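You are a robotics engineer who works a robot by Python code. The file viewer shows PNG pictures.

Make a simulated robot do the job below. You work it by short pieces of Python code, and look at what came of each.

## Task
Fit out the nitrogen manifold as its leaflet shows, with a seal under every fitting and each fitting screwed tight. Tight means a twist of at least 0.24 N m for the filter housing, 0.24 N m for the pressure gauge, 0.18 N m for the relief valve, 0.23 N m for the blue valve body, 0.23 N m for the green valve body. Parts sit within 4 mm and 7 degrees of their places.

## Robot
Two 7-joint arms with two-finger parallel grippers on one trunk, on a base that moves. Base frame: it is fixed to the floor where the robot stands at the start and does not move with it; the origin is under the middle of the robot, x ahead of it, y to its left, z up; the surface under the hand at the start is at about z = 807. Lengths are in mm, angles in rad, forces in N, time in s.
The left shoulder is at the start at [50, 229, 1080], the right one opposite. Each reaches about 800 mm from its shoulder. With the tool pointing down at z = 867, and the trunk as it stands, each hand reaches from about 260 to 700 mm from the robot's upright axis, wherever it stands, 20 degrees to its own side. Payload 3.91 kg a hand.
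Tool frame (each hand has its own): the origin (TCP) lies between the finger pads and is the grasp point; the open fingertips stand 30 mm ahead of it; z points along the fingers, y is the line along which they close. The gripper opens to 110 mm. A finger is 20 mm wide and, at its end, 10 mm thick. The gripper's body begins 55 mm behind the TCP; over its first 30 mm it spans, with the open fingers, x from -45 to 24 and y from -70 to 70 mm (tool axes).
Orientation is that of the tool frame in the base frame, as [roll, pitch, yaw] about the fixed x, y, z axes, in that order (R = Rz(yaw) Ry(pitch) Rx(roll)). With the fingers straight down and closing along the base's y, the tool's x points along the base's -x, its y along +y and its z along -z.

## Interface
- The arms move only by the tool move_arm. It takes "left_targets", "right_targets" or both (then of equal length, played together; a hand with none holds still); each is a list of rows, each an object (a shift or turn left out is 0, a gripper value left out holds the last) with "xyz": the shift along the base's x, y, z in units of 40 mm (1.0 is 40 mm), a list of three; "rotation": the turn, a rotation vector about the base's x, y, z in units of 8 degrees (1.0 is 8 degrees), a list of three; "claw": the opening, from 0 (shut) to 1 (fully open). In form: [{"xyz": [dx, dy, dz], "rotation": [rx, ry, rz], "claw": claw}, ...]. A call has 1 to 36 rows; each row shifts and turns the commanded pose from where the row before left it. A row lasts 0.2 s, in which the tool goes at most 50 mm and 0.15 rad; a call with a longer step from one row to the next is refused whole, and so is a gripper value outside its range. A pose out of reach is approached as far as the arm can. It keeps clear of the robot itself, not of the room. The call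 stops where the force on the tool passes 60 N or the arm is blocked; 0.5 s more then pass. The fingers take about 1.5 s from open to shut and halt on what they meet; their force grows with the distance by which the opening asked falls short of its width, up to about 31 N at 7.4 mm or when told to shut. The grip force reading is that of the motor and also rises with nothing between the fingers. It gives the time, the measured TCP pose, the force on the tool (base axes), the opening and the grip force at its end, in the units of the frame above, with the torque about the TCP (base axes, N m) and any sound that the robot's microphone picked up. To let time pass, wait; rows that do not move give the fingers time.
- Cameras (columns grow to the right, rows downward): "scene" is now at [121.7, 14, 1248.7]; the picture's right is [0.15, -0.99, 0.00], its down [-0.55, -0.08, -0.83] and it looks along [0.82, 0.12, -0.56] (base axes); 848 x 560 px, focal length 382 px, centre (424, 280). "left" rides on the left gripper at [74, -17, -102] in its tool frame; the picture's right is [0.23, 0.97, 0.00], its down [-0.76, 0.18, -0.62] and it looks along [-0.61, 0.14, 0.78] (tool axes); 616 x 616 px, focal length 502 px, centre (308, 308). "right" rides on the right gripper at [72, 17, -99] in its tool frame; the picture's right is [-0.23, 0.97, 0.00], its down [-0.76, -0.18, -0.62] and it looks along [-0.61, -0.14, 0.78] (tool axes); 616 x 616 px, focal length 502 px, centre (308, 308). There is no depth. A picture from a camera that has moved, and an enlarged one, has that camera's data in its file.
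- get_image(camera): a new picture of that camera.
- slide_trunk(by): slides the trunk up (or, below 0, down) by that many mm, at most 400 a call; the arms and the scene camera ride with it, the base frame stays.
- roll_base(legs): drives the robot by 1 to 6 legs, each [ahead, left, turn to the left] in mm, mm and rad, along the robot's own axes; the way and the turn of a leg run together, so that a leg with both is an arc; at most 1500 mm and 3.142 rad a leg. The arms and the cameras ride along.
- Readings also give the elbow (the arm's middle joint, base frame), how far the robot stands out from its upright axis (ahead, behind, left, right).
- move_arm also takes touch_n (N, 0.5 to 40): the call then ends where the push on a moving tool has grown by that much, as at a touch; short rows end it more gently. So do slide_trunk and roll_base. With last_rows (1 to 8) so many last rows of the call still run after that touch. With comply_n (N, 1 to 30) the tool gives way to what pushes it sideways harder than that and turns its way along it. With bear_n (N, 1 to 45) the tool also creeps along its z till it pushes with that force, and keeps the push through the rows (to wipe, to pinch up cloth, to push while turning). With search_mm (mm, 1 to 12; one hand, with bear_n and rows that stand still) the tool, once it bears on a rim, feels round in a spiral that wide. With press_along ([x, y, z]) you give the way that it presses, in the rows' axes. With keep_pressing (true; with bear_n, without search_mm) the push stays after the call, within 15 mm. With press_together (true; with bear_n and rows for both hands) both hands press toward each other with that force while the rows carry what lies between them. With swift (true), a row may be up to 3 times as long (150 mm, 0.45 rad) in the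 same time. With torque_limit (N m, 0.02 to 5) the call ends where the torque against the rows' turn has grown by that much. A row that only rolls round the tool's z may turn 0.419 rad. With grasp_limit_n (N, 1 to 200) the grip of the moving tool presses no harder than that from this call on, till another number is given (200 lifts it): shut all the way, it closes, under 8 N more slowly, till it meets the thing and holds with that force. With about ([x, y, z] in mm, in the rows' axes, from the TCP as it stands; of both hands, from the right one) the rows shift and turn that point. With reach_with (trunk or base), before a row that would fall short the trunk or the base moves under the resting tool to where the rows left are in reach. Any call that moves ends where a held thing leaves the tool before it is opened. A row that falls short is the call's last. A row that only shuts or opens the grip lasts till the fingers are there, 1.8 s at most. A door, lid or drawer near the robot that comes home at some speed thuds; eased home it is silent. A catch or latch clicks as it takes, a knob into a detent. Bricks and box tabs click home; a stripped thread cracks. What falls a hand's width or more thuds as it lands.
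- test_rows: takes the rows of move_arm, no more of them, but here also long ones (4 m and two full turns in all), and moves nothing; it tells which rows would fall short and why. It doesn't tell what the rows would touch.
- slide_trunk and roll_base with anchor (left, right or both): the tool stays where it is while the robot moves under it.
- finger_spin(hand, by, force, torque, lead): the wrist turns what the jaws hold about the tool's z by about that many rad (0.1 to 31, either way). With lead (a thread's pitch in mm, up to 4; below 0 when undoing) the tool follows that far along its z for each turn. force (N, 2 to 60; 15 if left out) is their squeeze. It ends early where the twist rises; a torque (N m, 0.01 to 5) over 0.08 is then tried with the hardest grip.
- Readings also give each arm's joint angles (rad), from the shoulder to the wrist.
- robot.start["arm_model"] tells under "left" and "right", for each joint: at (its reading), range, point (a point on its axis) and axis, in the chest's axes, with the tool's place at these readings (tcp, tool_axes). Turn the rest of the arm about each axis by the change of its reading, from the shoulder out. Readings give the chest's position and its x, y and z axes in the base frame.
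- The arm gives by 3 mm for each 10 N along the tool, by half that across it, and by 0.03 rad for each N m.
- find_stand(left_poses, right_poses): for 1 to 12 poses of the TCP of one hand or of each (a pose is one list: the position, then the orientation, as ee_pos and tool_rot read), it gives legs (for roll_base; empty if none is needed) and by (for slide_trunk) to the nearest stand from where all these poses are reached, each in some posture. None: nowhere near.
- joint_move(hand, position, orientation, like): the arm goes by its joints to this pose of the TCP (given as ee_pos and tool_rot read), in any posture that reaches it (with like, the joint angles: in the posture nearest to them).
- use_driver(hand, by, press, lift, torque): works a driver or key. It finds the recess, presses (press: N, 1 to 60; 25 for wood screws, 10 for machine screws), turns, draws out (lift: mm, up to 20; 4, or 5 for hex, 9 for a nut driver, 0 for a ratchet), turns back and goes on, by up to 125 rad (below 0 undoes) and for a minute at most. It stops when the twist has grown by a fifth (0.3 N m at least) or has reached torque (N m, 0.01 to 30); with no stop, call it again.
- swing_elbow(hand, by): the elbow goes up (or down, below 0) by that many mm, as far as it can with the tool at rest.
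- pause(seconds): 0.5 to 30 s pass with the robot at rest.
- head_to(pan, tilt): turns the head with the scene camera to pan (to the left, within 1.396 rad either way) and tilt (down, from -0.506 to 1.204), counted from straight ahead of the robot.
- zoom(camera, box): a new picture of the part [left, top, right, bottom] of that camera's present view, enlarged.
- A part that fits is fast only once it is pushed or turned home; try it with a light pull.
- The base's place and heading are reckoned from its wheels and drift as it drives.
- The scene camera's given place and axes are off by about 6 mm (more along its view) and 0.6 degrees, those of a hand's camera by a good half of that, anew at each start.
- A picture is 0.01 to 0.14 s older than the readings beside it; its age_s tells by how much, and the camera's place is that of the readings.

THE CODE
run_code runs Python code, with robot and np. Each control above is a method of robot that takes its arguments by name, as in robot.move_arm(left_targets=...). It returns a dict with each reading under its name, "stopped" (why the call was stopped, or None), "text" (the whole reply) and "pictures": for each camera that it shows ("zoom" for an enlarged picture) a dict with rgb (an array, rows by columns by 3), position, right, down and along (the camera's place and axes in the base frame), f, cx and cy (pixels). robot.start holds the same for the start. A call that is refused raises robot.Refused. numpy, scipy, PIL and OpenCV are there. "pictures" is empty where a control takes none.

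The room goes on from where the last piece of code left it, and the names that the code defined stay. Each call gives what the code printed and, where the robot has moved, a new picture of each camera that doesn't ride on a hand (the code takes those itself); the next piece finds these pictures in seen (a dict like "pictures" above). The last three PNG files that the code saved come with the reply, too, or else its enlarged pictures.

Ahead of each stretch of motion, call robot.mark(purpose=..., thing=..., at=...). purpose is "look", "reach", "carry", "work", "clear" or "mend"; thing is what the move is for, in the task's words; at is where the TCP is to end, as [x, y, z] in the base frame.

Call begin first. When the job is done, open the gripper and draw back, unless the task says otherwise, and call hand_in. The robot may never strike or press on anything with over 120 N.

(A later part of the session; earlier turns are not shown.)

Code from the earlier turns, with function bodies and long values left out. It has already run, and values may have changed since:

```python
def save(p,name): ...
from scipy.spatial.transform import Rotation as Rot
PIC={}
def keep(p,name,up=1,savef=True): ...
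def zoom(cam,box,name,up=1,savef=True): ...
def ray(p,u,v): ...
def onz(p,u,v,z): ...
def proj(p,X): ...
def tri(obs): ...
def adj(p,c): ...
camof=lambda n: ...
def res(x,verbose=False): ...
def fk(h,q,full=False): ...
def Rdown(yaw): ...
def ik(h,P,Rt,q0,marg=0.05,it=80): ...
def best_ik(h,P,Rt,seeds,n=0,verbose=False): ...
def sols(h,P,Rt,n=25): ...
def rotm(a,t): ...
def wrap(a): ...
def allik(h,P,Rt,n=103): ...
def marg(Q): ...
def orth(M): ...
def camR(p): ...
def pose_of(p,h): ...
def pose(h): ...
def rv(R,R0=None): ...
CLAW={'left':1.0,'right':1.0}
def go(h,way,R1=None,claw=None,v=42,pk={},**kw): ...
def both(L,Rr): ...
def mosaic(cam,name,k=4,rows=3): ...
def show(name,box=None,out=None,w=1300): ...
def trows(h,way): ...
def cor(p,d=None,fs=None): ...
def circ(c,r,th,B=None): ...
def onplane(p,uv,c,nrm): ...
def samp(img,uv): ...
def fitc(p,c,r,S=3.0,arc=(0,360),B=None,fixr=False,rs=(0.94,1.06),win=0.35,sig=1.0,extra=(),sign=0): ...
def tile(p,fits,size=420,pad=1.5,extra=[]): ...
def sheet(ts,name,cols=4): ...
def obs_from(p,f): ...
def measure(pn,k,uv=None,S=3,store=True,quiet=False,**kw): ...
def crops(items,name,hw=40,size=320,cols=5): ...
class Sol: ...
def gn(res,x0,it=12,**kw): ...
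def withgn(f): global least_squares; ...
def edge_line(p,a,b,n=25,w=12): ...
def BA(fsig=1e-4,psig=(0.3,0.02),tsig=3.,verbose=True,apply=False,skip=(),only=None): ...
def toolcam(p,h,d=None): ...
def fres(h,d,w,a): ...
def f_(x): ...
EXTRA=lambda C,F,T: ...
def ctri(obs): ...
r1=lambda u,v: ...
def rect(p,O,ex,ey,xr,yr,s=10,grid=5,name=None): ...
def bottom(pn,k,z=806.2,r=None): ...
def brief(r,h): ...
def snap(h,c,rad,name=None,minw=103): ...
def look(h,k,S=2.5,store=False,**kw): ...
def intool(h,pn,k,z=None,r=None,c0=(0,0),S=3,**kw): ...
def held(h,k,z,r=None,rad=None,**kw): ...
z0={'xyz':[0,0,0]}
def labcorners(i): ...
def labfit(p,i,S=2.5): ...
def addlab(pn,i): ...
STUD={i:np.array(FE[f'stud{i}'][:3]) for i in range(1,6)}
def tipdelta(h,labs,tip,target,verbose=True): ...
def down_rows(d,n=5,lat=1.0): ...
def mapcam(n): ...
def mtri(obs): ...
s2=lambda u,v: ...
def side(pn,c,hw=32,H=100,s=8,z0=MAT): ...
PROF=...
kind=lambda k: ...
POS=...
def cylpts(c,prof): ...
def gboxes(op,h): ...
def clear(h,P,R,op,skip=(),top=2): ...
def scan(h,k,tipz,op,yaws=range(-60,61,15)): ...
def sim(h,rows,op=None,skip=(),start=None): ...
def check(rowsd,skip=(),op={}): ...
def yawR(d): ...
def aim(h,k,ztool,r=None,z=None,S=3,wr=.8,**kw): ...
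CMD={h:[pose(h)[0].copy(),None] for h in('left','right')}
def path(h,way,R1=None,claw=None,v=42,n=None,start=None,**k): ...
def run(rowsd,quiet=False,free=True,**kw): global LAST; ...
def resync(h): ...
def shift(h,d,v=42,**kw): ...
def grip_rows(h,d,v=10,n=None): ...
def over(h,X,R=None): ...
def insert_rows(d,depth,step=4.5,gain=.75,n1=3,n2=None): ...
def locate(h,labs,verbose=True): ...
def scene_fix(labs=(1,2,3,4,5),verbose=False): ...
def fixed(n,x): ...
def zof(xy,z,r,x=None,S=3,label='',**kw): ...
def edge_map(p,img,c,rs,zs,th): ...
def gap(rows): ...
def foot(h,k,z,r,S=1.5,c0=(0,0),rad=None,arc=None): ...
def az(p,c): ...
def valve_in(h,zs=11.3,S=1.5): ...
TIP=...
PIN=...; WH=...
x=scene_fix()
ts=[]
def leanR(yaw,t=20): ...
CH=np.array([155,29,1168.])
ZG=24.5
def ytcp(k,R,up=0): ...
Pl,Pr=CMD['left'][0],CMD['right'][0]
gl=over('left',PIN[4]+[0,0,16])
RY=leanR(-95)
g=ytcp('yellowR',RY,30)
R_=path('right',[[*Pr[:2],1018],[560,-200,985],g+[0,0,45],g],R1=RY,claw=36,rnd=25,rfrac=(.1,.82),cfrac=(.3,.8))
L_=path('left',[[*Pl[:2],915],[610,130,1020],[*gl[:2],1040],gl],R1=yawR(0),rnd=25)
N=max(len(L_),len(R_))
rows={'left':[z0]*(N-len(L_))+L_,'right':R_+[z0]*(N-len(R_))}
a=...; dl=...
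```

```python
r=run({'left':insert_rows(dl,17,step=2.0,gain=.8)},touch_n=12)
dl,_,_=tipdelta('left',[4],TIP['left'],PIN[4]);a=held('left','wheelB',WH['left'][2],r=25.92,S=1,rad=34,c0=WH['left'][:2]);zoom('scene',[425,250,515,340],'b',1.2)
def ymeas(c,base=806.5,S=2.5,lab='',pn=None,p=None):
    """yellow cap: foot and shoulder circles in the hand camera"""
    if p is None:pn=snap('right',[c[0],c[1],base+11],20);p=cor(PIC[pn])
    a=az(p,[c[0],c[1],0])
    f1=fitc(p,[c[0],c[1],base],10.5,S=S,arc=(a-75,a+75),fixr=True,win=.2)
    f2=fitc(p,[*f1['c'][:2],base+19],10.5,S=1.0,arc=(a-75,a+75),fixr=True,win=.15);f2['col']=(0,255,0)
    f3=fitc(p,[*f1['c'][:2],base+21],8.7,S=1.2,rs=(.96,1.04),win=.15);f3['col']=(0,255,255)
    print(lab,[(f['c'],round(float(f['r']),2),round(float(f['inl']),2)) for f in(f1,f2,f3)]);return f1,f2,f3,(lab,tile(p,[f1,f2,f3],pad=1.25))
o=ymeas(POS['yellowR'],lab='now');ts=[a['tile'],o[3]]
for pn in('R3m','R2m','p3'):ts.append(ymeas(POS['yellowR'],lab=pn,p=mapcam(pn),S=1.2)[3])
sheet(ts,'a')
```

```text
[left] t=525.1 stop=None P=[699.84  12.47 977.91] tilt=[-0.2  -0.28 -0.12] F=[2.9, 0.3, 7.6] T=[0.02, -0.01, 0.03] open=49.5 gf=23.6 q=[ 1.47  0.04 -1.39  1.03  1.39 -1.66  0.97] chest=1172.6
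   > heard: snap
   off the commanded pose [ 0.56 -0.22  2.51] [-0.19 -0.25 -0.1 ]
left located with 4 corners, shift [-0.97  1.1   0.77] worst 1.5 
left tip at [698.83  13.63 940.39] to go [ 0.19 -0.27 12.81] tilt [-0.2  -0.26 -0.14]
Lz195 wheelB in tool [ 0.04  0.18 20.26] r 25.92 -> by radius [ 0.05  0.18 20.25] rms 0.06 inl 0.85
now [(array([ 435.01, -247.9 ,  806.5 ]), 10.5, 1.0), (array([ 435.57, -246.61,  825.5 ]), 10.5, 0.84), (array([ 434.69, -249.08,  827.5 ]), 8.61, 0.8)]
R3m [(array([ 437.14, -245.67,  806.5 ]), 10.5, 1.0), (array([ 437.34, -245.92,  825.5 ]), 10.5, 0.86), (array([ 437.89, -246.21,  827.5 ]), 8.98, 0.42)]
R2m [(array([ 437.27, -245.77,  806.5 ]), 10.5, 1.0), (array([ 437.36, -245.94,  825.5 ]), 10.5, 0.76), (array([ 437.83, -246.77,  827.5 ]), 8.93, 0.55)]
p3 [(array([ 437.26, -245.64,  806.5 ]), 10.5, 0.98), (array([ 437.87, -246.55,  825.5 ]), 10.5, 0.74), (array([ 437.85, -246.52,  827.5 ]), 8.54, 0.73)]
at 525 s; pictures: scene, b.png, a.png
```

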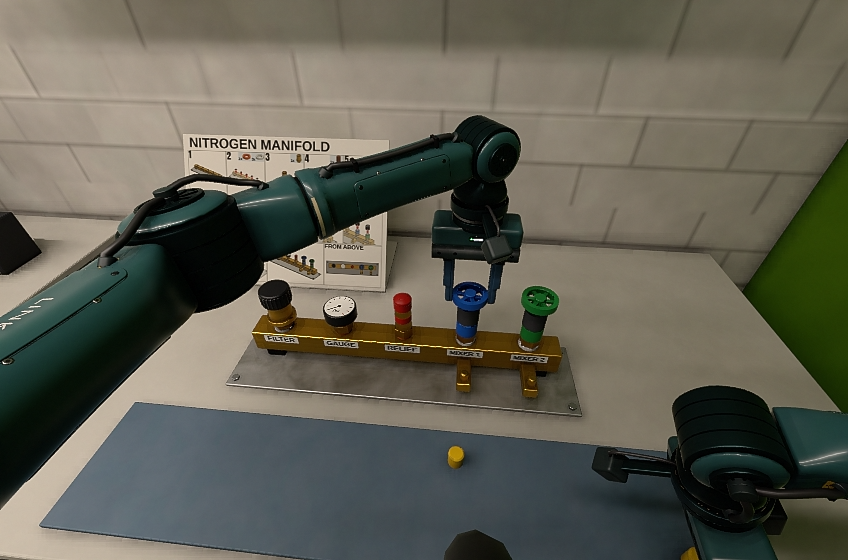

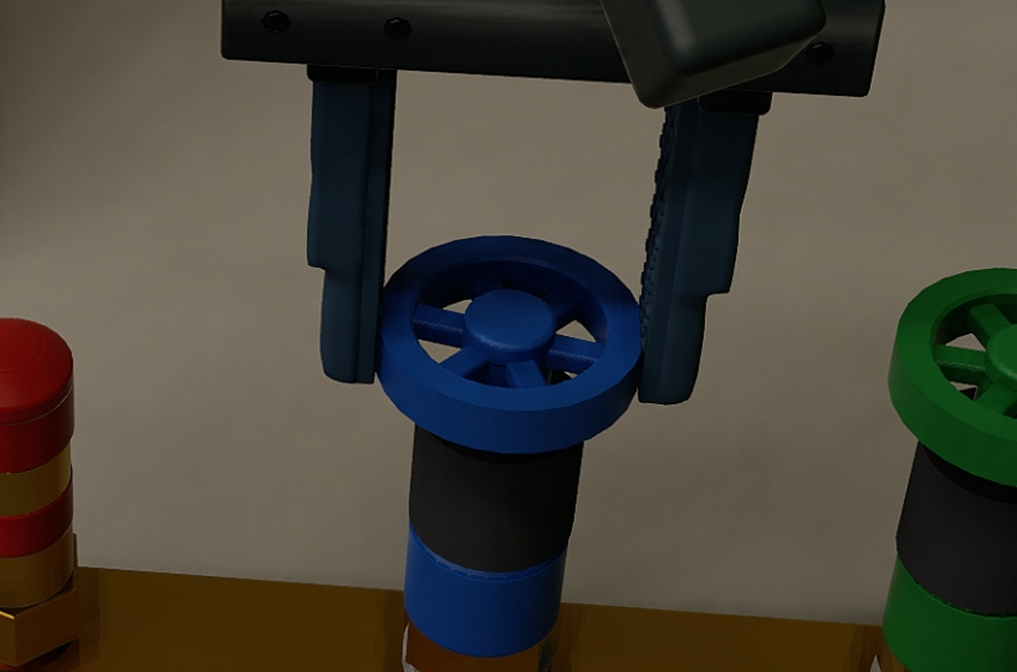

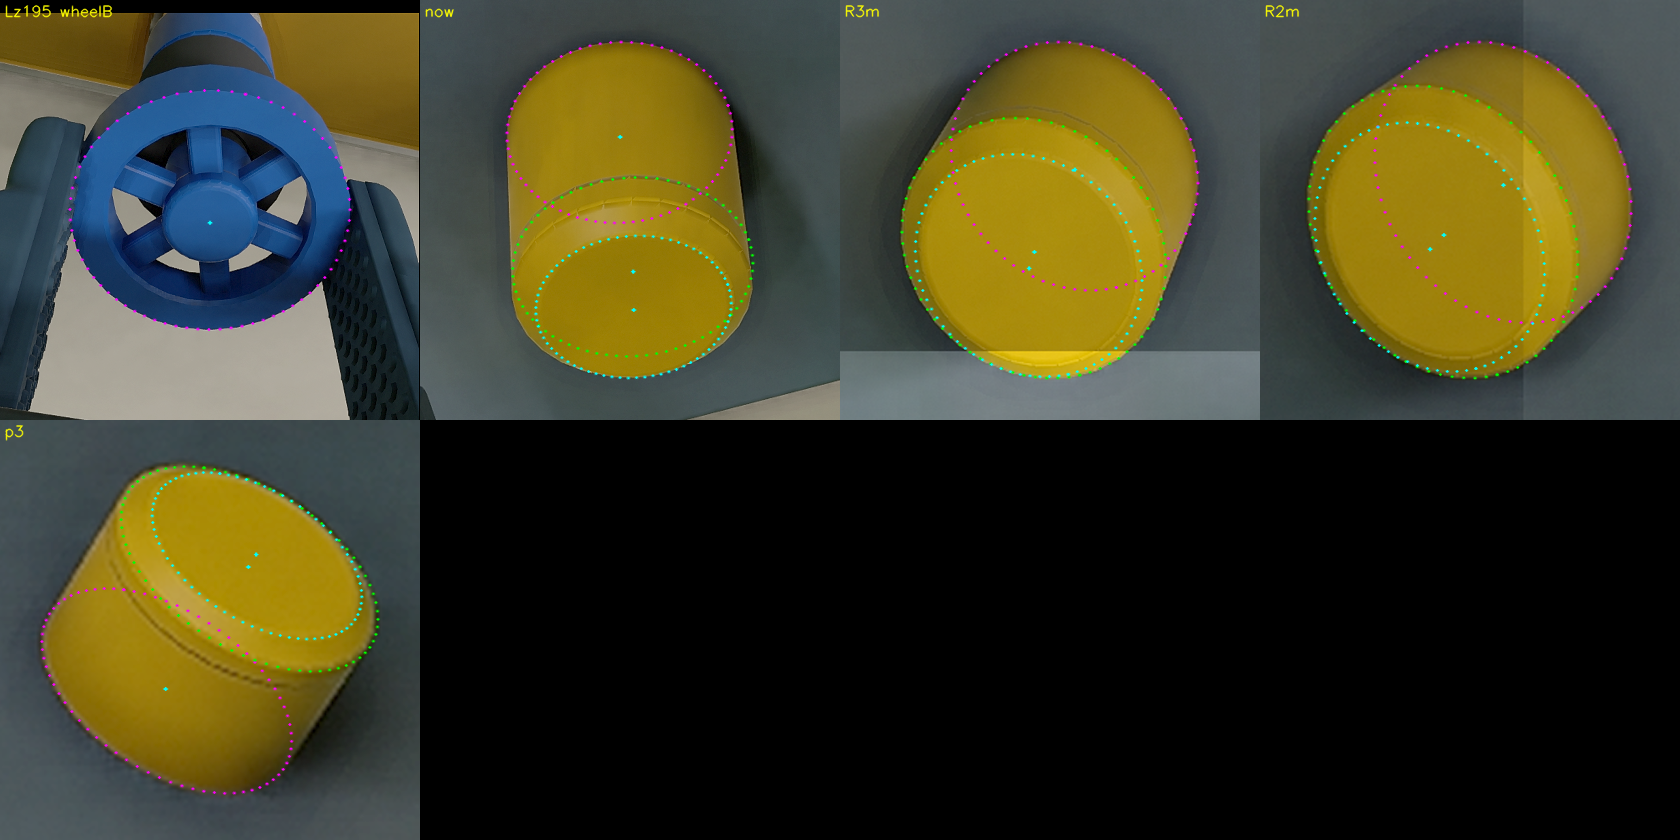

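```python
import inspect
print(CMD, CLAW)
print(pose('left'),pose('right'))
print(POS); print(PIN); print(TIP)
```

```text
{'left': [array([699.39,  12.65, 975.9 ]), array([[-1.,  0.,  0.],
       [ 0.,  1., -0.],
       [-0., -0., -1.]])], 'right': [array([ 438.25, -237.52,  872.65]), array([[ 0.08,  1.  , -0.03],
       [ 0.94, -0.09, -0.34],
       [-0.34,  0.  , -0.94]])]} {'left': 0.0, 'right': 0.32727272727272727}
(array([699.84,  12.47, 977.91]), array([[-1.,  0.,  0.],
       [ 0.,  1., -0.],
       [-0., -0., -1.]])) (array([ 438.6 , -237.23,  873.32]), array([[ 0.08,  1.  , -0.03],
       [ 0.94, -0.08, -0.34],
       [-0.34,  0.  , -0.94]]))
{'housing': array([699.06, 313.11, 866.  ]), 'gauge': array([699.07, 213.19, 865.5 ]), 'valveB': array([699.02,  13.35, 865.5 ]), 'valveG': array([698.93, -86.58, 865.5 ]), 'relief': array([699.06, 113.28, 866.3 ]), 'element': array([699.06, 313.11, 888.2 ]), 'cap': array([699.06, 313.11, 915.7 ]), 'redcap': array([699.06, 113.28, 921.  ]), 'yellowM': array([526.66,  20.43, 806.3 ]), 'yellowR': array([ 437.33, -245.98,  806.3 ]), 'wheelB': array([478.9 , 324.18, 806.3 ]), 'wheelG': array([698.93, -86.58, 940.3 ]), 'sleeveL': array([699.02,  13.35, 905.1 ]), 'sleeveM': array([698.93, -86.58, 905.1 ]), 'whiteM': array([699.06, 313.11, 861.55]), 'whiteRF': array([699.02,  13.35, 861.55]), 'orangeR': array([699.06, 113.28, 861.55]), 'orangeL': array([699.07, 213.19, 861.55]), 'whiteRN': array([698.93, -86.58, 861.55])}
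{4: array([699.02,  13.35, 953.2 ]), 5: array([698.93, -86.58, 953.2 ])}
{'left': array([ 0.17,  0.19, 38.26]), 'right': array([-0.08, -0.23, 36.07])}
at 525 s; pictures: none, as the robot has not moved
```

```python
POS['wheelB']=np.array([*STUD[4][:2],940.3])
c=CMD['left'][0].copy()
robot.mark(purpose='clear',thing='blue handwheel',at=[540,330,1030])
rows=[{'xyz':[0,0,1.2/40],'claw':67/110},{'xyz':[0,0,1.3/40],'claw':67/110}]
r=run({'left':rows})
```

```text
[left] t=525.9 stop=None P=[697.71  13.75 977.97] tilt=[-0.19 -0.25 -0.24] F=[-0.3, -0.4, 0.5] T=[-0.02, -0.02, 0.03] open=66.9 gf=0.1 q=[ 1.47  0.04 -1.39  1.04  1.39 -1.66  0.98] chest=1172.4
   off the commanded pose [-1.68  1.1  -0.44] [-0.14 -0.18 -0.21]
at 526 s; pictures: scene
```

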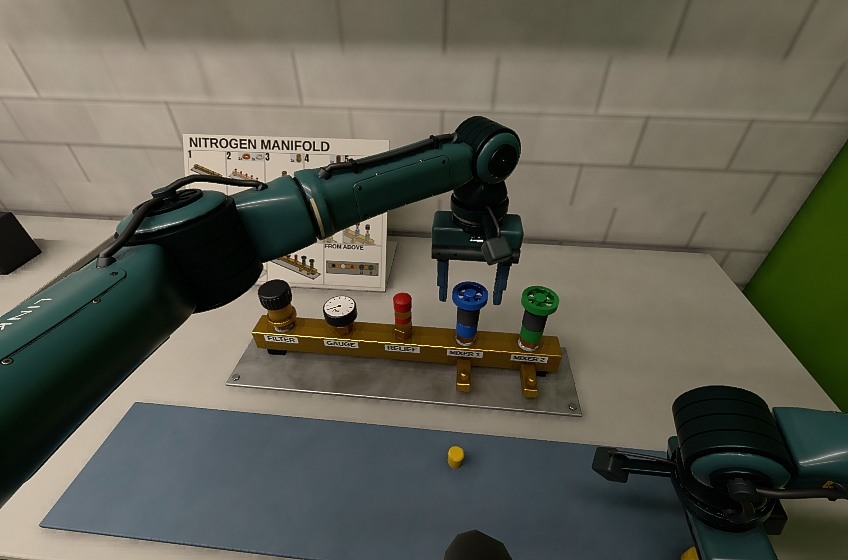

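```python
c=CMD['left'][0].copy()
rows=path('left',[c+[0,0,45],[640,80,1040],[520,350,1020]],v=40)
print(len(rows))
ok=check({'left':rows})
if ok: r=run({'left':rows})
```

```text
13
left least clearance (7.2, 'wheelB', 0)
every row is in reach
[left] t=528.9 stop=None P=[ 520.71  350.65 1018.31] tilt=[-0.28 -0.38 -0.11] F=[0.6, 0.1, 0.2] T=[0.0, 0.0, 0.0] open=66.9 gf=0.1 q=[ 1.4   1.32 -1.23  2.14  1.63 -1.74  0.82] chest=1162.8
   off the commanded pose [ 0.71  0.65 -1.69] [-0.21 -0.28 -0.04]
at 529 s; pictures: scene
```

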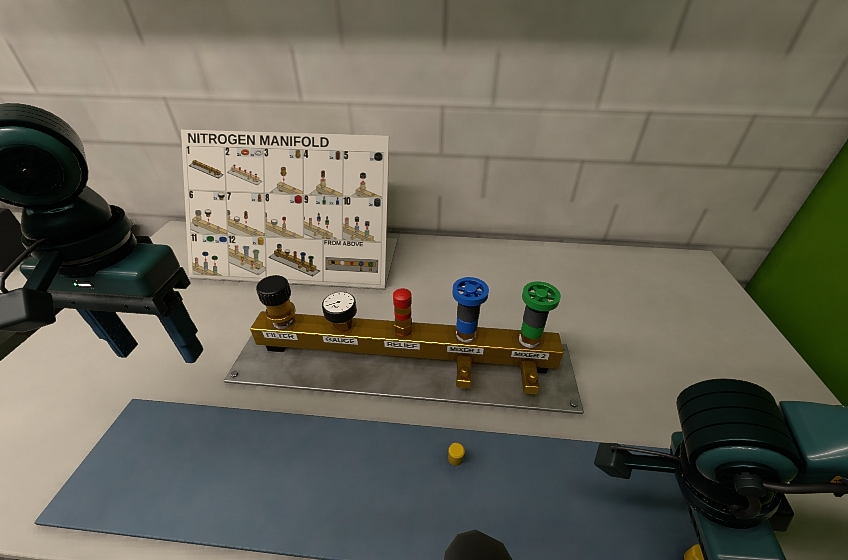

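```python
zoom('scene',[222,230,326,282],'s12.png')
f1,f2,f3,t=ymeas([435.0,-247.9,806.5])
sheet([t],'y.png') 
P,R=pose('right');print(P,R, CMD['right'])
from PIL import Image
Image.fromarray(robot.get_image(camera='right')['pictures']['right']['rgb']).save('r.png')
```

```text
[(array([ 435.03, -247.88,  806.5 ]), 10.5, 1.0), (array([ 435.61, -246.6 ,  825.5 ]), 10.5, 0.84), (array([ 434.71, -249.09,  827.5 ]), 8.62, 0.81)]
[ 438.75 -237.22  873.33] [[ 0.08  1.   -0.03]
 [ 0.94 -0.08 -0.34]
 [-0.34 -0.   -0.94]] [array([ 438.25, -237.52,  872.65]), array([[ 0.08,  1.  , -0.03],
       [ 0.94, -0.09, -0.34],
       [-0.34,  0.  , -0.94]])]
at 529 s; pictures: s12.png.png, y.png.png, r.png
```

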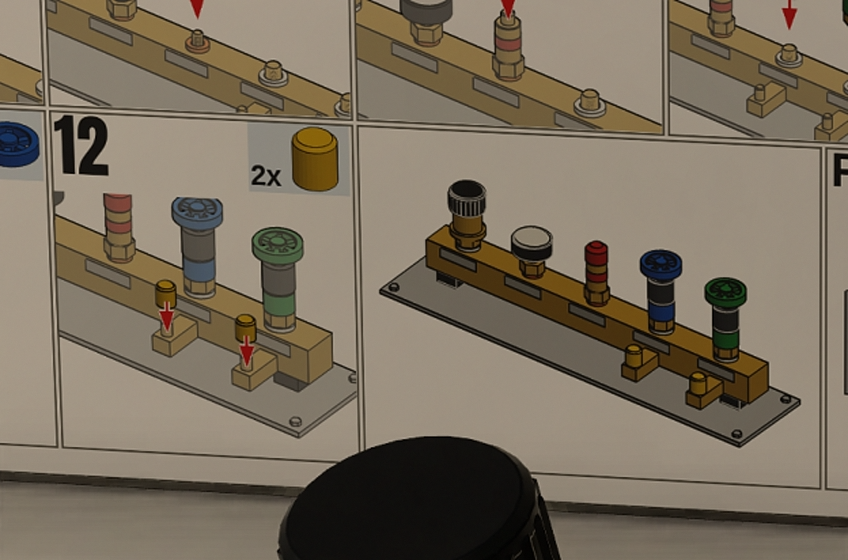

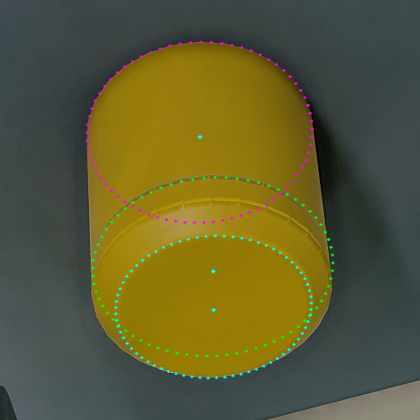

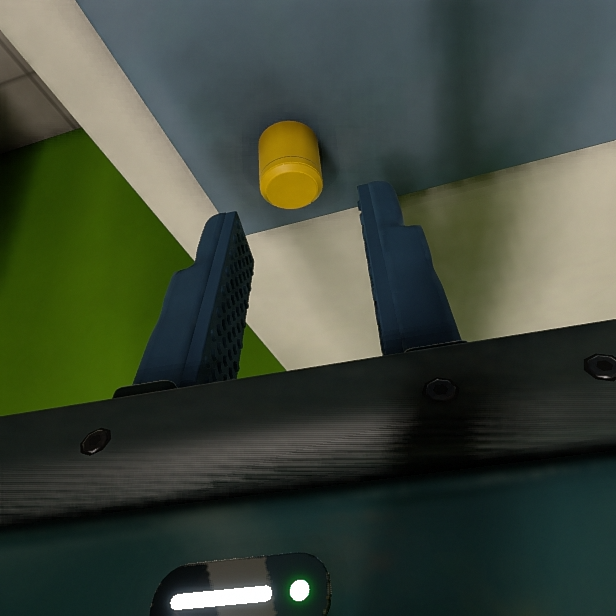

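```python
P,R=pose('right')
footR=f1['c'].copy()
d=footR+[0,0,13.4]-(P+R@[0,0,ZG]);print(d)
d[:2]*=.7
robot.mark(purpose='reach',thing='yellow cap',at=list(np.round(P+d)))
rows=grip_rows('right',d)
r=run({'right':rows},grasp_limit_n=24)
f1,f2,f3,t=ymeas(footR)
P,R=pose('right');print(R.T@(f1['c']-P))
sheet([t],'y') 
Image.fromarray(robot.get_image(camera='right')['pictures']['right']['rgb']).save('r.png')
```

```text
[ -3.04  -2.29 -30.41]
[right] t=531.5 stop=None P=[ 436.88 -237.63  840.98] tilt=[-16.66 -15.33 -94.07] F=[-0.3, 0.2, 0.2] T=[-0.02, -0.01, 0.03] open=20.0 gf=21.4 q=[ 1.2   1.02 -1.77  2.32 -2.1   1.7  -0.11] chest=1162.8
   > right_mean force: [0.11, 0.14, 0.25]
   off the commanded pose [ 0.77  1.5  -1.26] [-0.15 -0.05 -0.19]
 [(array([ 435.85, -246.81,  806.5 ]), 10.5, 0.96), (array([ 435.15, -247.94,  825.5 ]), 10.5, 0.48), (array([ 435.58, -248.13,  827.5 ]), 8.59, 0.84)]
[ 3.21 -0.25 35.55]
at 532 s; pictures: scene, y.png, r.png
```

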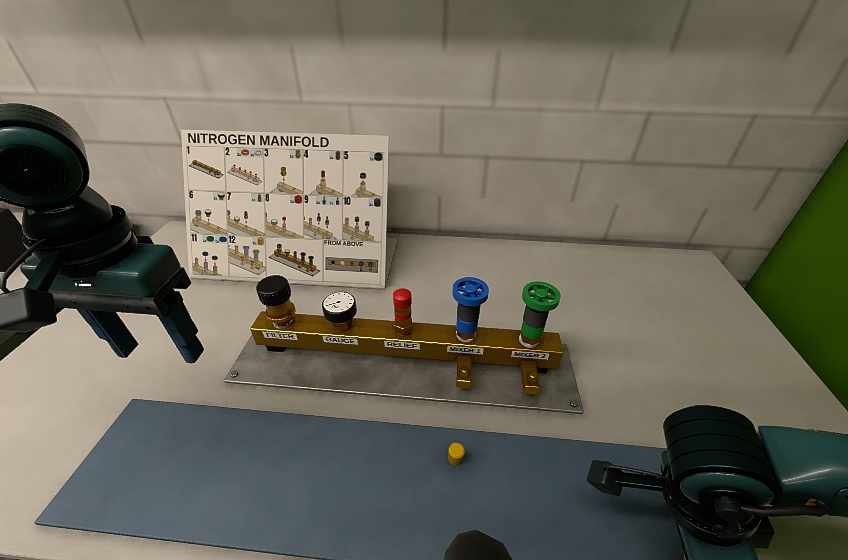

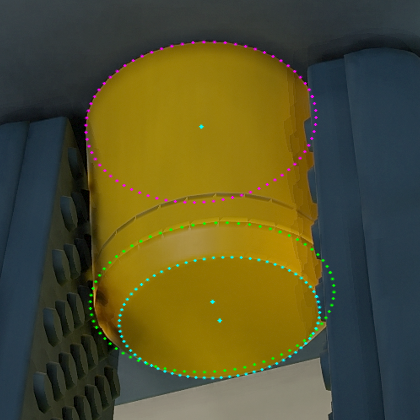

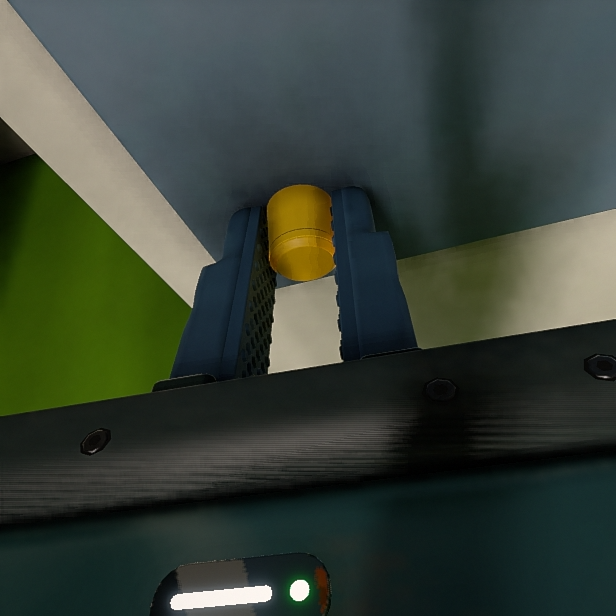

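```python
TIP['right']=np.array([3.21,-0.25,35.55])
UPT=R.T@np.array([0,0,1.]);print(UPT)
R0=leanR(0)
pin2=np.array([637.1,-86.6,854.5]);pin1=np.array([637.1,13.35,854.5])
tgt=over('right',pin2+[-2,0,16],R0);print(tgt)
c=CMD['right'][0].copy()
rows=path('right',[c+[0,0,45],[530,-160,925],tgt+[-12,-4,14],tgt],R1=R0,v=32)
print(len(rows))
ok=check({'right':rows},skip=('yellowR',))
print(PROF.keys())
```

```text
[-0.34  0.   -0.94]
[625.96 -86.35 905.  ]
15
right least clearance (25.9, 'wheelG', 14)
every row is in reach
dict_keys(['housing', 'gauge', 'valve', 'relief', 'element', 'cap', 'redcap', 'yellow', 'wheel', 'sleeve', 'white', 'orange'])
at 532 s; pictures: scene
```

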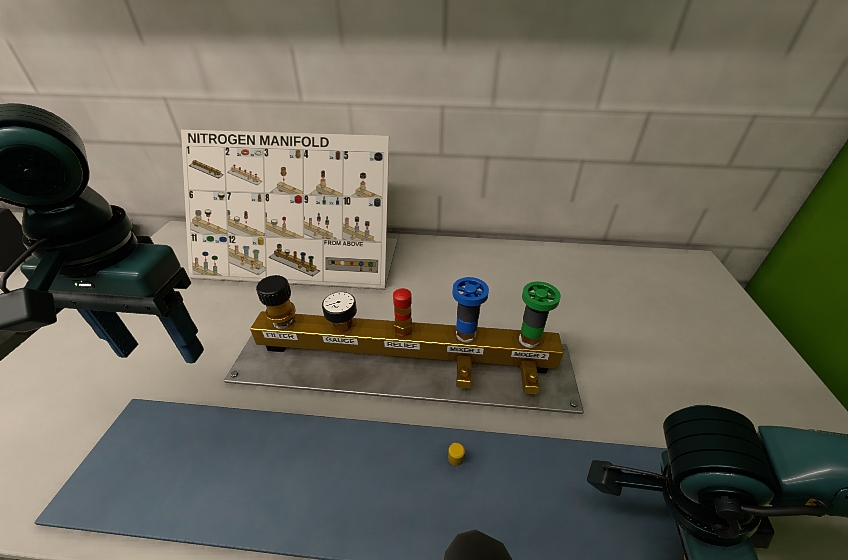

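```python
robot.mark(purpose='carry',thing='yellow cap',at=list(np.round(tgt-[0,0,30])))
r=run({'right':rows})
d,P,R=tipdelta('right',[5],TIP['right'],pin2)
Image.fromarray(robot.get_image(camera='right')['pictures']['right']['rgb']).save('r.png')
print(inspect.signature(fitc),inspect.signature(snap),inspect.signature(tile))
```

```text
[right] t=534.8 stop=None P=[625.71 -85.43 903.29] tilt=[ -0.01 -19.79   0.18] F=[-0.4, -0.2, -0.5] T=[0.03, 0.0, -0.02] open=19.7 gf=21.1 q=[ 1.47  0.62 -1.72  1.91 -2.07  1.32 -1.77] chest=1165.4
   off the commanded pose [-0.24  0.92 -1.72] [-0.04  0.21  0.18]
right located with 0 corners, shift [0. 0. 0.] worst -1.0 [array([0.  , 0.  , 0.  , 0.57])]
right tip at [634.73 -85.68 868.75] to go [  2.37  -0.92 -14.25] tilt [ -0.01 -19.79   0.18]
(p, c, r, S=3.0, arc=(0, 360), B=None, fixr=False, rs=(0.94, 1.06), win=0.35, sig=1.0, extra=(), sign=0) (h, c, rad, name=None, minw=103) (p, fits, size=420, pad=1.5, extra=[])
at 535 s; pictures: scene, r.png
```

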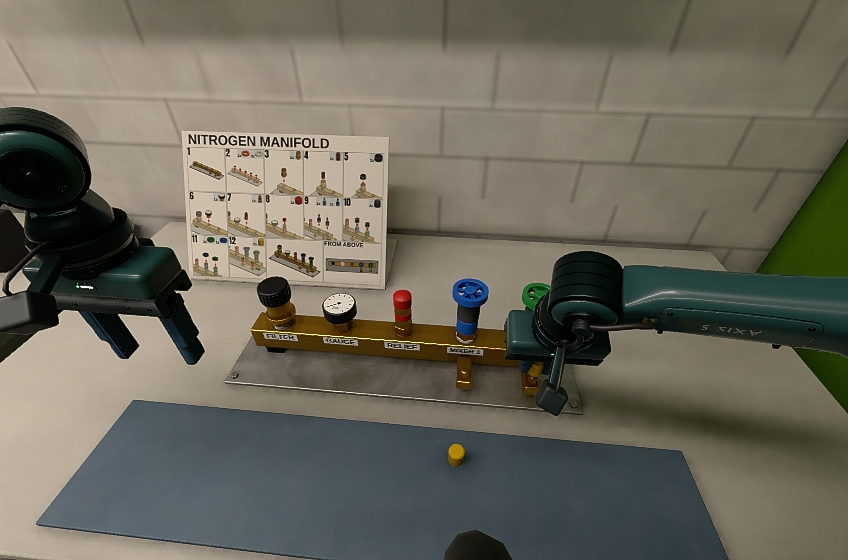

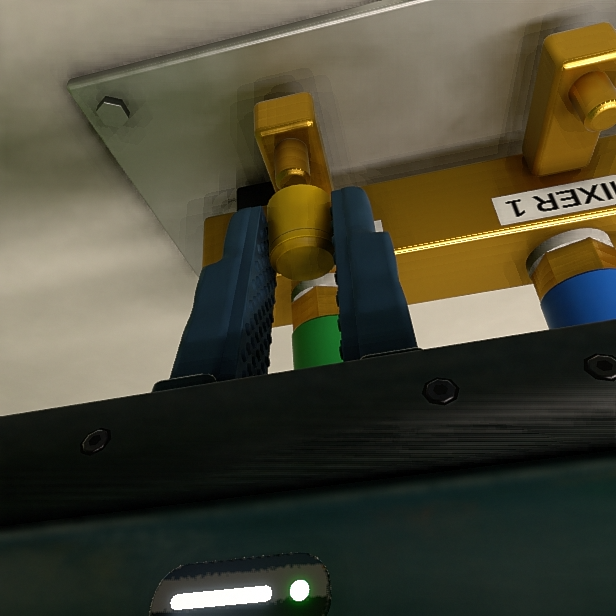

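```python
pnA=snap('right',pin2-[0,0,7],22);pA=cor(PIC[pnA])
pnB=snap('right',pin1-[0,0,7],22);pB=cor(PIC[pnB])
from PIL import ImageDraw
def drawc(p,circs,name,up=1.5):
    im=Image.fromarray(p['rgb']).resize((int(p['rgb'].shape[1]*up),int(p['rgb'].shape[0]*up)),Image.BICUBIC);D=ImageDraw.Draw(im)
    for c,r_,col in circs:
        for a in np.linspace(0,2*np.pi,48,endpoint=False):
            u=proj(p,np.array(c)+r_*np.array([np.cos(a),np.sin(a),0]))*up;D.ellipse([u[0]-1,u[1]-1,u[0]+1,u[1]+1],fill=col)
    im.save(name)
drawc(pA,[(pin2,5.5,(255,0,255)),(pin2-[0,0,14.5],5.5,(0,255,255))],'a.png')
drawc(pB,[(pin1,5.5,(255,0,255)),(pin1-[0,0,14.5],5.5,(0,255,255))],'b.png')
P4,R4=locate('right',[4])
```

```text
right located with 2 corners, shift [-0.86  0.96  0.66] worst 0.4 [array([0.73, 1.  , 0.83, 0.  ])]
at 535 s; pictures: a.png, b.png
```

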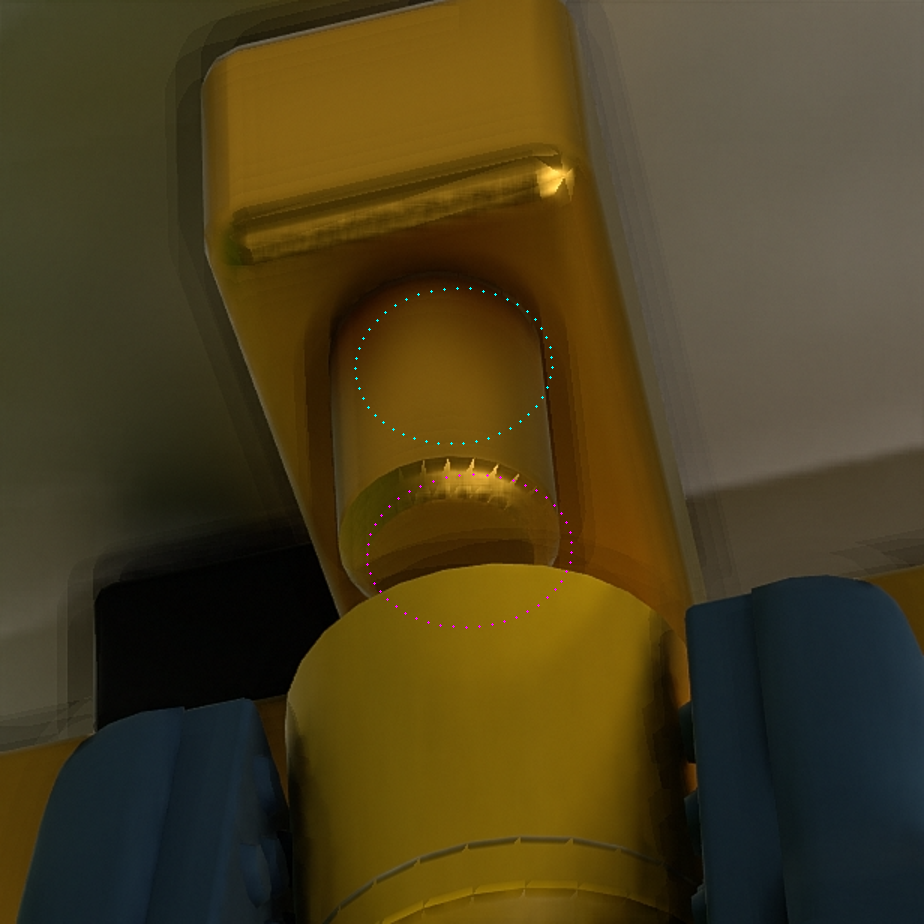

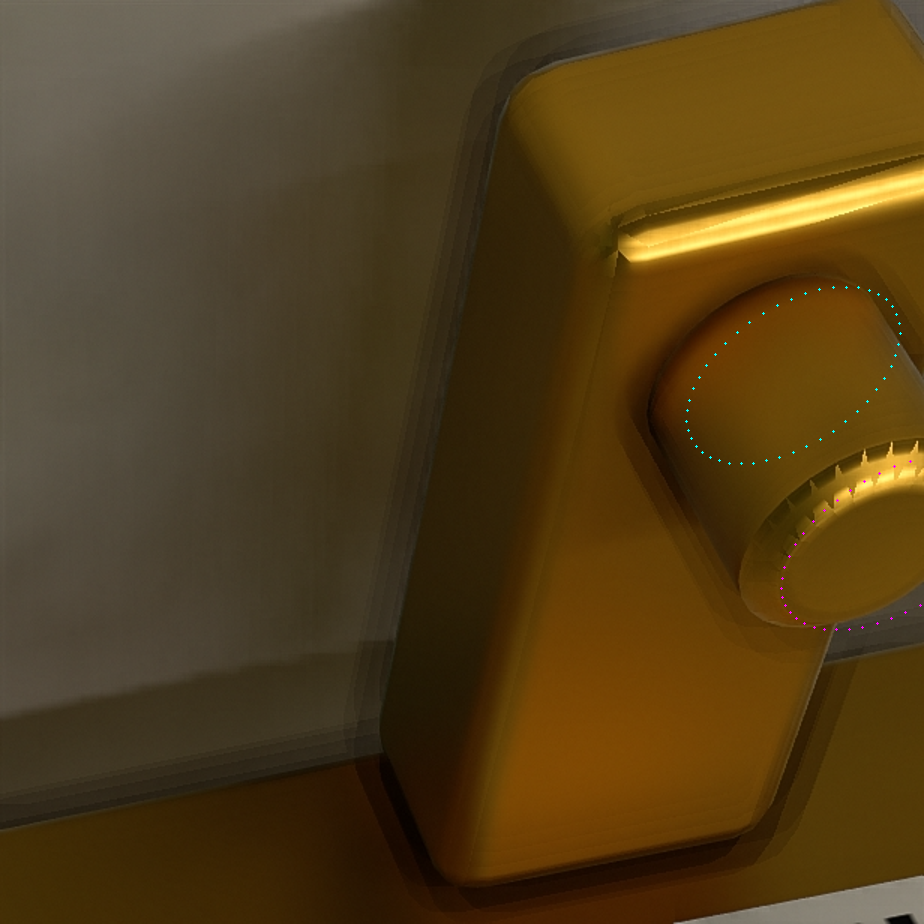

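```python
def shifted(p,h,P1,R1):
    P0,R0_=pose_of(p0raw[id(p)],h)
    dR=R1@R0_.T;q=dict(p);q['position']=P1+dR@(p['position']-P0)
    for k in('right','down','along'):q[k]=dR@p[k]
    return q
p0raw={id(pA):PIC[pnA],id(pB):PIC[pnB]}
qA=shifted(pA,'right',P4,R4);qB=shifted(pB,'right',P4,R4)
ts=[]
for z in(839.5,841.5):
  for q,c in((qA,pin2),(qB,pin1)):
    a=az(q,[c[0],c[1],0])
    f=fitc(q,[c[0]-.5+(840-z)*0,c[1],z],6.0,S=2.0,arc=(a-85,a+85),fixr=True,win=.2)
    g=fitc(q,[c[0]-.5,c[1],z+12.5],6.0,S=2.0,arc=(a-110,a+110),fixr=True,win=.2);g['col']=(0,255,0)
    print(z,f['c'],round(f['inl'],2),g['c'],round(g['inl'],2))
    ts.append((str(z),tile(q,[f,g],pad=1.3)))
sheet(ts,'pins')
```

```text
839.5 [637.47 -86.89 839.5 ] 0.47 [638.08 -87.01 852.  ] 0.73
839.5 [636.93  13.58 839.5 ] 0.49 [638.1   14.19 852.  ] 0.65
841.5 [635.82 -86.73 841.5 ] 0.63 [636.29 -86.69 854.  ] 0.8
841.5 [635.21  12.31 841.5 ] 0.47 [637.09  13.63 854.  ] 0.36
at 535 s; pictures: pins.png
```

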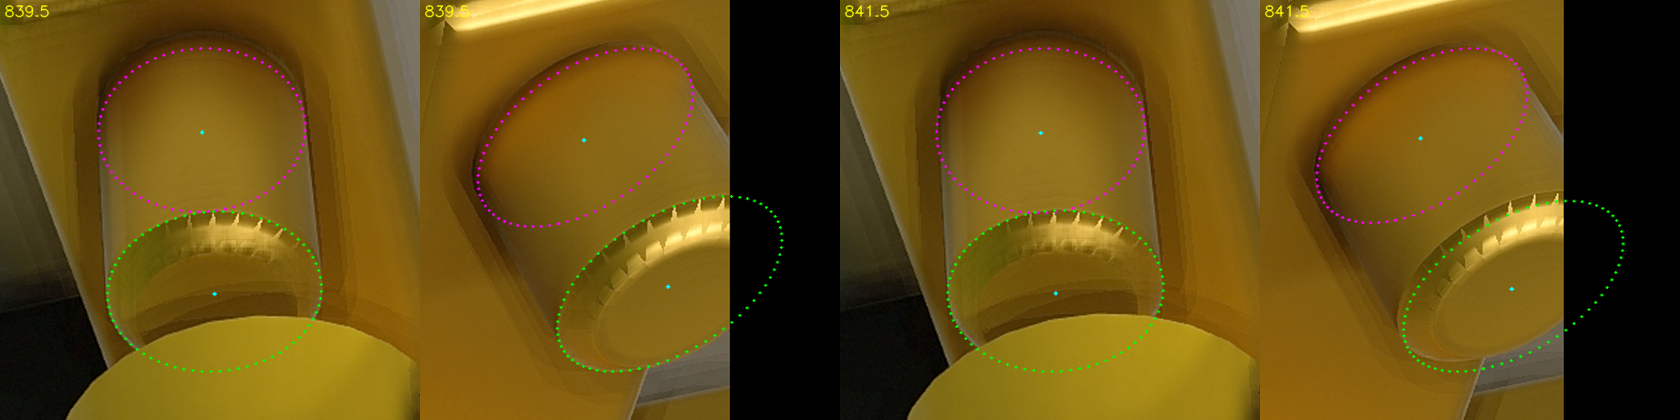

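```python
Pp,Rp=pose_of(PIC[pnA],'right')
c0=Pp+Rp@TIP['right']
pn=snap('right',c0+[0,0,11],20);p=cor(PIC[pn]);Pp,Rp=pose_of(PIC[pn],'right');c0=Pp+Rp@TIP['right']
f1,f2,f3,t=ymeas(c0,base=c0[2],p=p,S=1.5)
print(Rp.T@(f1['c']-Pp), Rp@UPT)
sheet([t],'y')
for k in range(2):
    P4,R4=locate('right',[4]);X=P4+R4@TIP['right'];print(X, np.array([636.85,-86.75,855])-X, R4@UPT)
```

```text
[(array([634.7 , -85.68, 868.75]), 10.5, 0.88), (array([635.58, -85.69, 887.75]), 10.5, 0.82), (array([635.8 , -85.79, 889.75]), 8.74, 0.72)]
[ 3.24 -0.25 35.54] [0.01 0.   1.  ]
right located with 2 corners, shift [-0.89  0.95  0.68] worst 0.5 [array([0.73, 1.  , 0.83, 0.  ])]
[633.84 -84.72 869.43] [  3.01  -2.03 -14.43] [0.01 0.   1.  ]
right located with 2 corners, shift [-0.86  0.96  0.66] worst 0.4 [array([0.73, 1.  , 0.83, 0.  ])]
[633.87 -84.71 869.4 ] [  2.98  -2.04 -14.4 ] [0.01 0.   1.  ]
at 535 s; pictures: y.png
```

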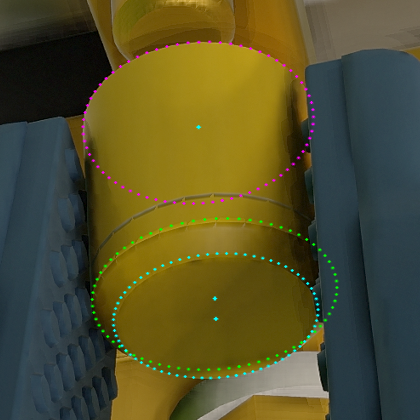

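```python
d=np.array([3.0,-2.04,-14.4])
rows=insert_rows(d,20,step=2.5,gain=.82)
print(len(rows))
r=run({'right':rows},touch_n=12)
print(r['text'][-600:])
P4,R4=locate('right',[4]);X=P4+R4@TIP['right'];print(X)
Image.fromarray(robot.get_image(camera='right')['pictures']['right']['rgb']).save('r.png')
```

```text
13
[right] t=537.6 stop=None P=[628.75 -86.39 872.65] tilt=[ -0.02 -20.12   0.03] F=[-0.5, -0.7, 5.7] T=[0.03, -0.02, -0.01] open=19.7 gf=21.5 q=[ 1.41  0.61 -1.75  1.87 -2.13  1.27 -1.76] chest=1165.5
   off the commanded pose [0.38 1.45 2.39] [-0.02 -0.15 -0.  ]
t: [3.14, 0.351, 3.141]
right_wrist_force: [-0.5, -0.7, 5.7]
right_torque: [0.03, -0.02, -0.01]
right_opening: 19.7
right_gripper_force: 21.5
right_joint angles: [1.412, 0.611, -1.752, 1.869, -2.133, 1.267, -1.761]
right_elbow: [466.4, -362.1, 1122.5]
right joints allow a turn about the tool's z of: [5.411, -1.396]
trunk travel left (down, up): [-384.0, 119.0]
robot x, y, heading: [156.7, 26.8, -0.005]
stands out: [497.0, 295.0, 590.0, 453.0]
chest position: [154.6, 30.4, 1165.5]
chest axes: [[1.0, -0.0046, 0.0005], [0.0046, 1.0, -0.0001], [-0.0005, 0.0001, 1.0]]
head pan, tilt: [0.101, 0.682]
right located with 2 corners, shift [-0.56 -0.02  0.84] worst 0.4 [array([0.46, 1.  , 0.56, 0.  ])]
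[637.4  -86.66 839.  ]
at 538 s; pictures: scene, r.png
```

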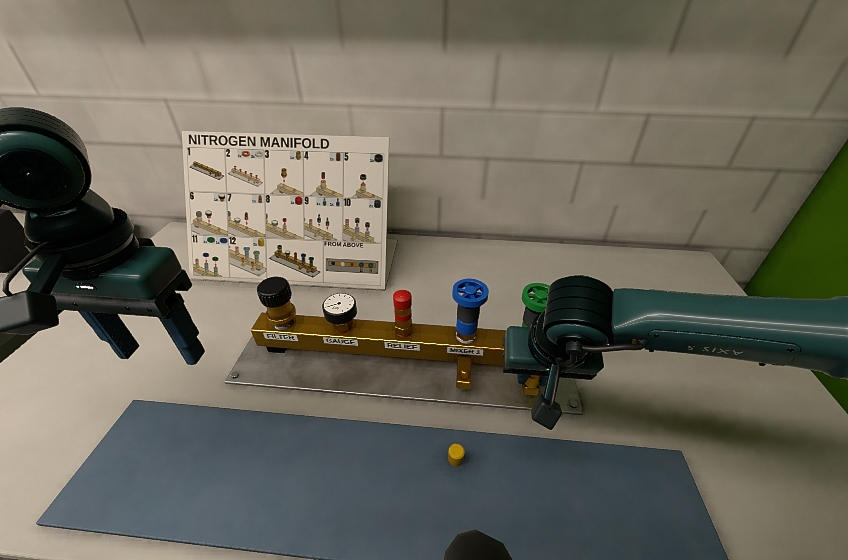

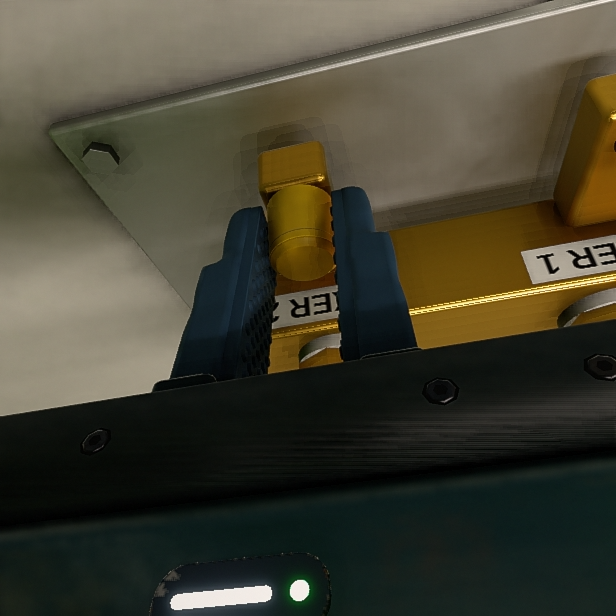

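```python
print(r['text'][:900]); print([k for k in r if k not in('text','pictures')])
pn=snap('right',X+[0,0,8],22);Image.fromarray(PIC[pn]['rgb']).save('a.png')
```

```text
t: 537.6
left_ee_pos: [518.7, 349.7, 1018.7]
left_tool_rot: [-3.139, 0.004, 3.138]
left_wrist_force: [-0.5, 0.5, -0.1]
left_torque: [-0.03, 0.03, 0.0]
left_opening: 66.9
left_gripper_force: 0.1
left_joint angles: [1.4, 1.318, -1.23, 2.136, 1.628, -1.737, 0.819]
left_elbow: [303.3, 553.6, 1156.3]
right_ee_pos: [630.8, -86.8, 872.7]
right_tool_rot: [3.14, 0.351, 3.141]
right_wrist_force: [-0.5, -0.7, 5.7]
right_torque: [0.03, -0.02, -0.01]
right_opening: 19.7
right_gripper_force: 21.5
right_joint angles: [1.412, 0.611, -1.752, 1.869, -2.133, 1.267, -1.761]
right_elbow: [466.4, -362.1, 1122.5]
right joints allow a turn about the tool's z of: [5.411, -1.396]
trunk travel left (down, up): [-384.0, 119.0]
robot x, y, heading: [156.7, 26.8, -0.005]
stands out: [497.0, 295.0, 590.0, 453.0]
chest position: [154.6, 30.4, 1165.5]
chest axes: [[1.0, -0.0046, 0.0005], [0.0046, 1.0, -0.0001], [-0.0005
['stopped', 't', 'left_ee_pos', 'left_tool_rot', 'left_wrist_force', 'left_torque', 'left_opening', 'left_gripper_force', 'left_joint angles', 'left_elbow', 'right_ee_pos', 'right_tool_rot', 'right_wrist_force', 'right_torque', 'right_opening', 'right_gripper_force', 'right_joint angles', 'right_elbow', "right joints allow a turn about the tool's z of", 'trunk travel left (down, up)', 'robot x, y, heading', 'stands out', 'chest position', 'chest axes', 'head pan, tilt']
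at 538 s; pictures: a.png
```

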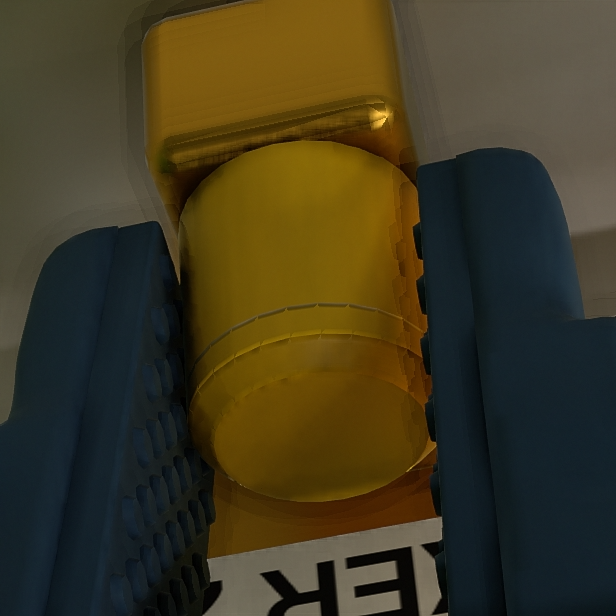

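```python
robot.mark(purpose='work',thing='yellow cap',at=[630,-87,871])
r=run({'right':[{'xyz':[0,0,-1.3/40]},{'xyz':[0,0,-1.2/40]},z0,z0]},touch_n=12)
print([ (k,r[k]) for k in r if 'sound' in k or 'micro' in k])
P4,R4=locate('right',[4]);X=P4+R4@TIP['right'];print(X)
```

```text
[right] t=538.6 stop=None P=[628.53 -85.47 873.09] tilt=[  0.1  -20.27  -0.01] F=[0.3, -2.1, 10.4] T=[0.02, 0.0, 0.0] open=19.7 gf=20.9 q=[ 1.41  0.61 -1.75  1.87 -2.13  1.27 -1.76] chest=1167.1
   > right_mean force: [-0.14, -2.04, 9.89]
   > heard: snap
   off the commanded pose [0.09 2.08 4.85] [ 0.11 -0.28 -0.02]
[]
right located with 2 corners, shift [-0.69 -1.1   0.45] worst 0.4 [array([0.46, 1.  , 0.56, 0.  ])]
[637.14 -86.78 839.08]
at 539 s; pictures: scene, 1244_zoom.png
```

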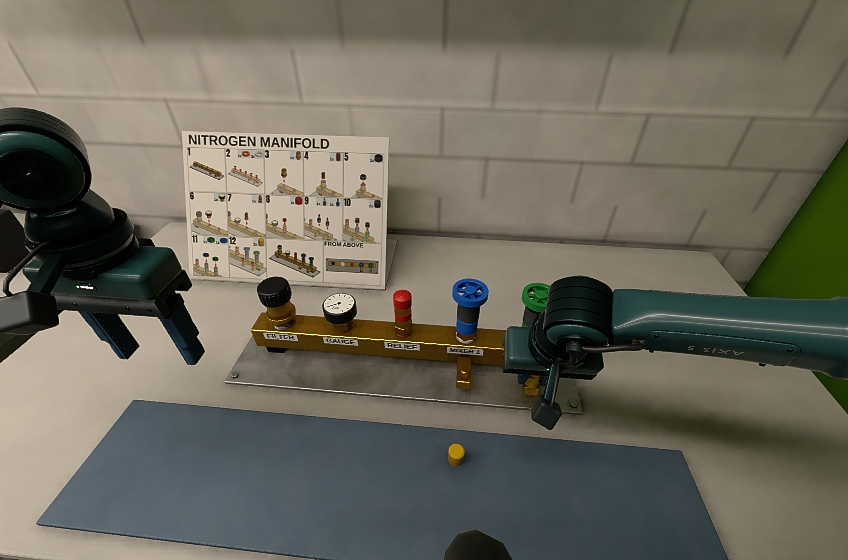

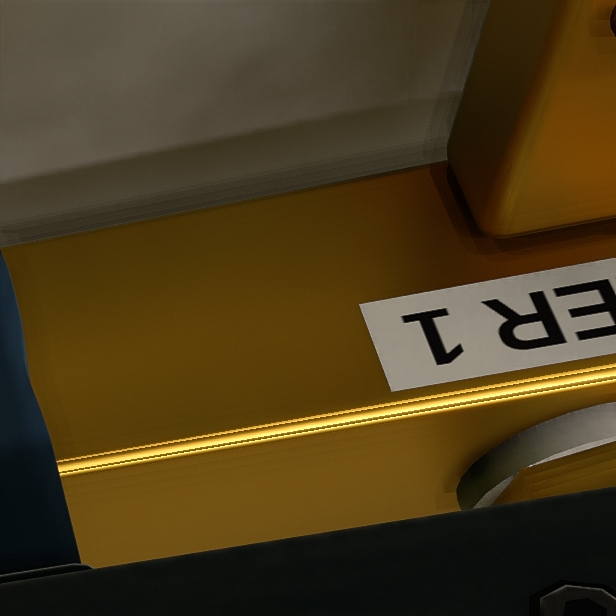

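```python
POS['yellowR']=np.array([637.0,-86.7,839.1])
c=CMD['right'][0].copy()
rel=[{'xyz':[0,0,2/40]},{'xyz':[0,0,2/40],'claw':36/110},{'xyz':[0,0,0],'claw':36/110}]
tgt=ytcp('yellowM',R0,up=30)+[0,0,1.2];print(tgt)
st=(c+[0,0,4],CMD['right'][1])
mv=path('right',[c+[-8,0,32],[570,-30,910],tgt+[2,-2,12],tgt],R1=R0,v=30,start=st)
ok=check({'right':rel+mv},skip=('yellowR',),op={'right':36})
print(len(mv))
```

```text
[518.28  20.43 873.72]
right least clearance (18.0, 'yellowM', 11)
every row is in reach
9
at 539 s; pictures: scene
```

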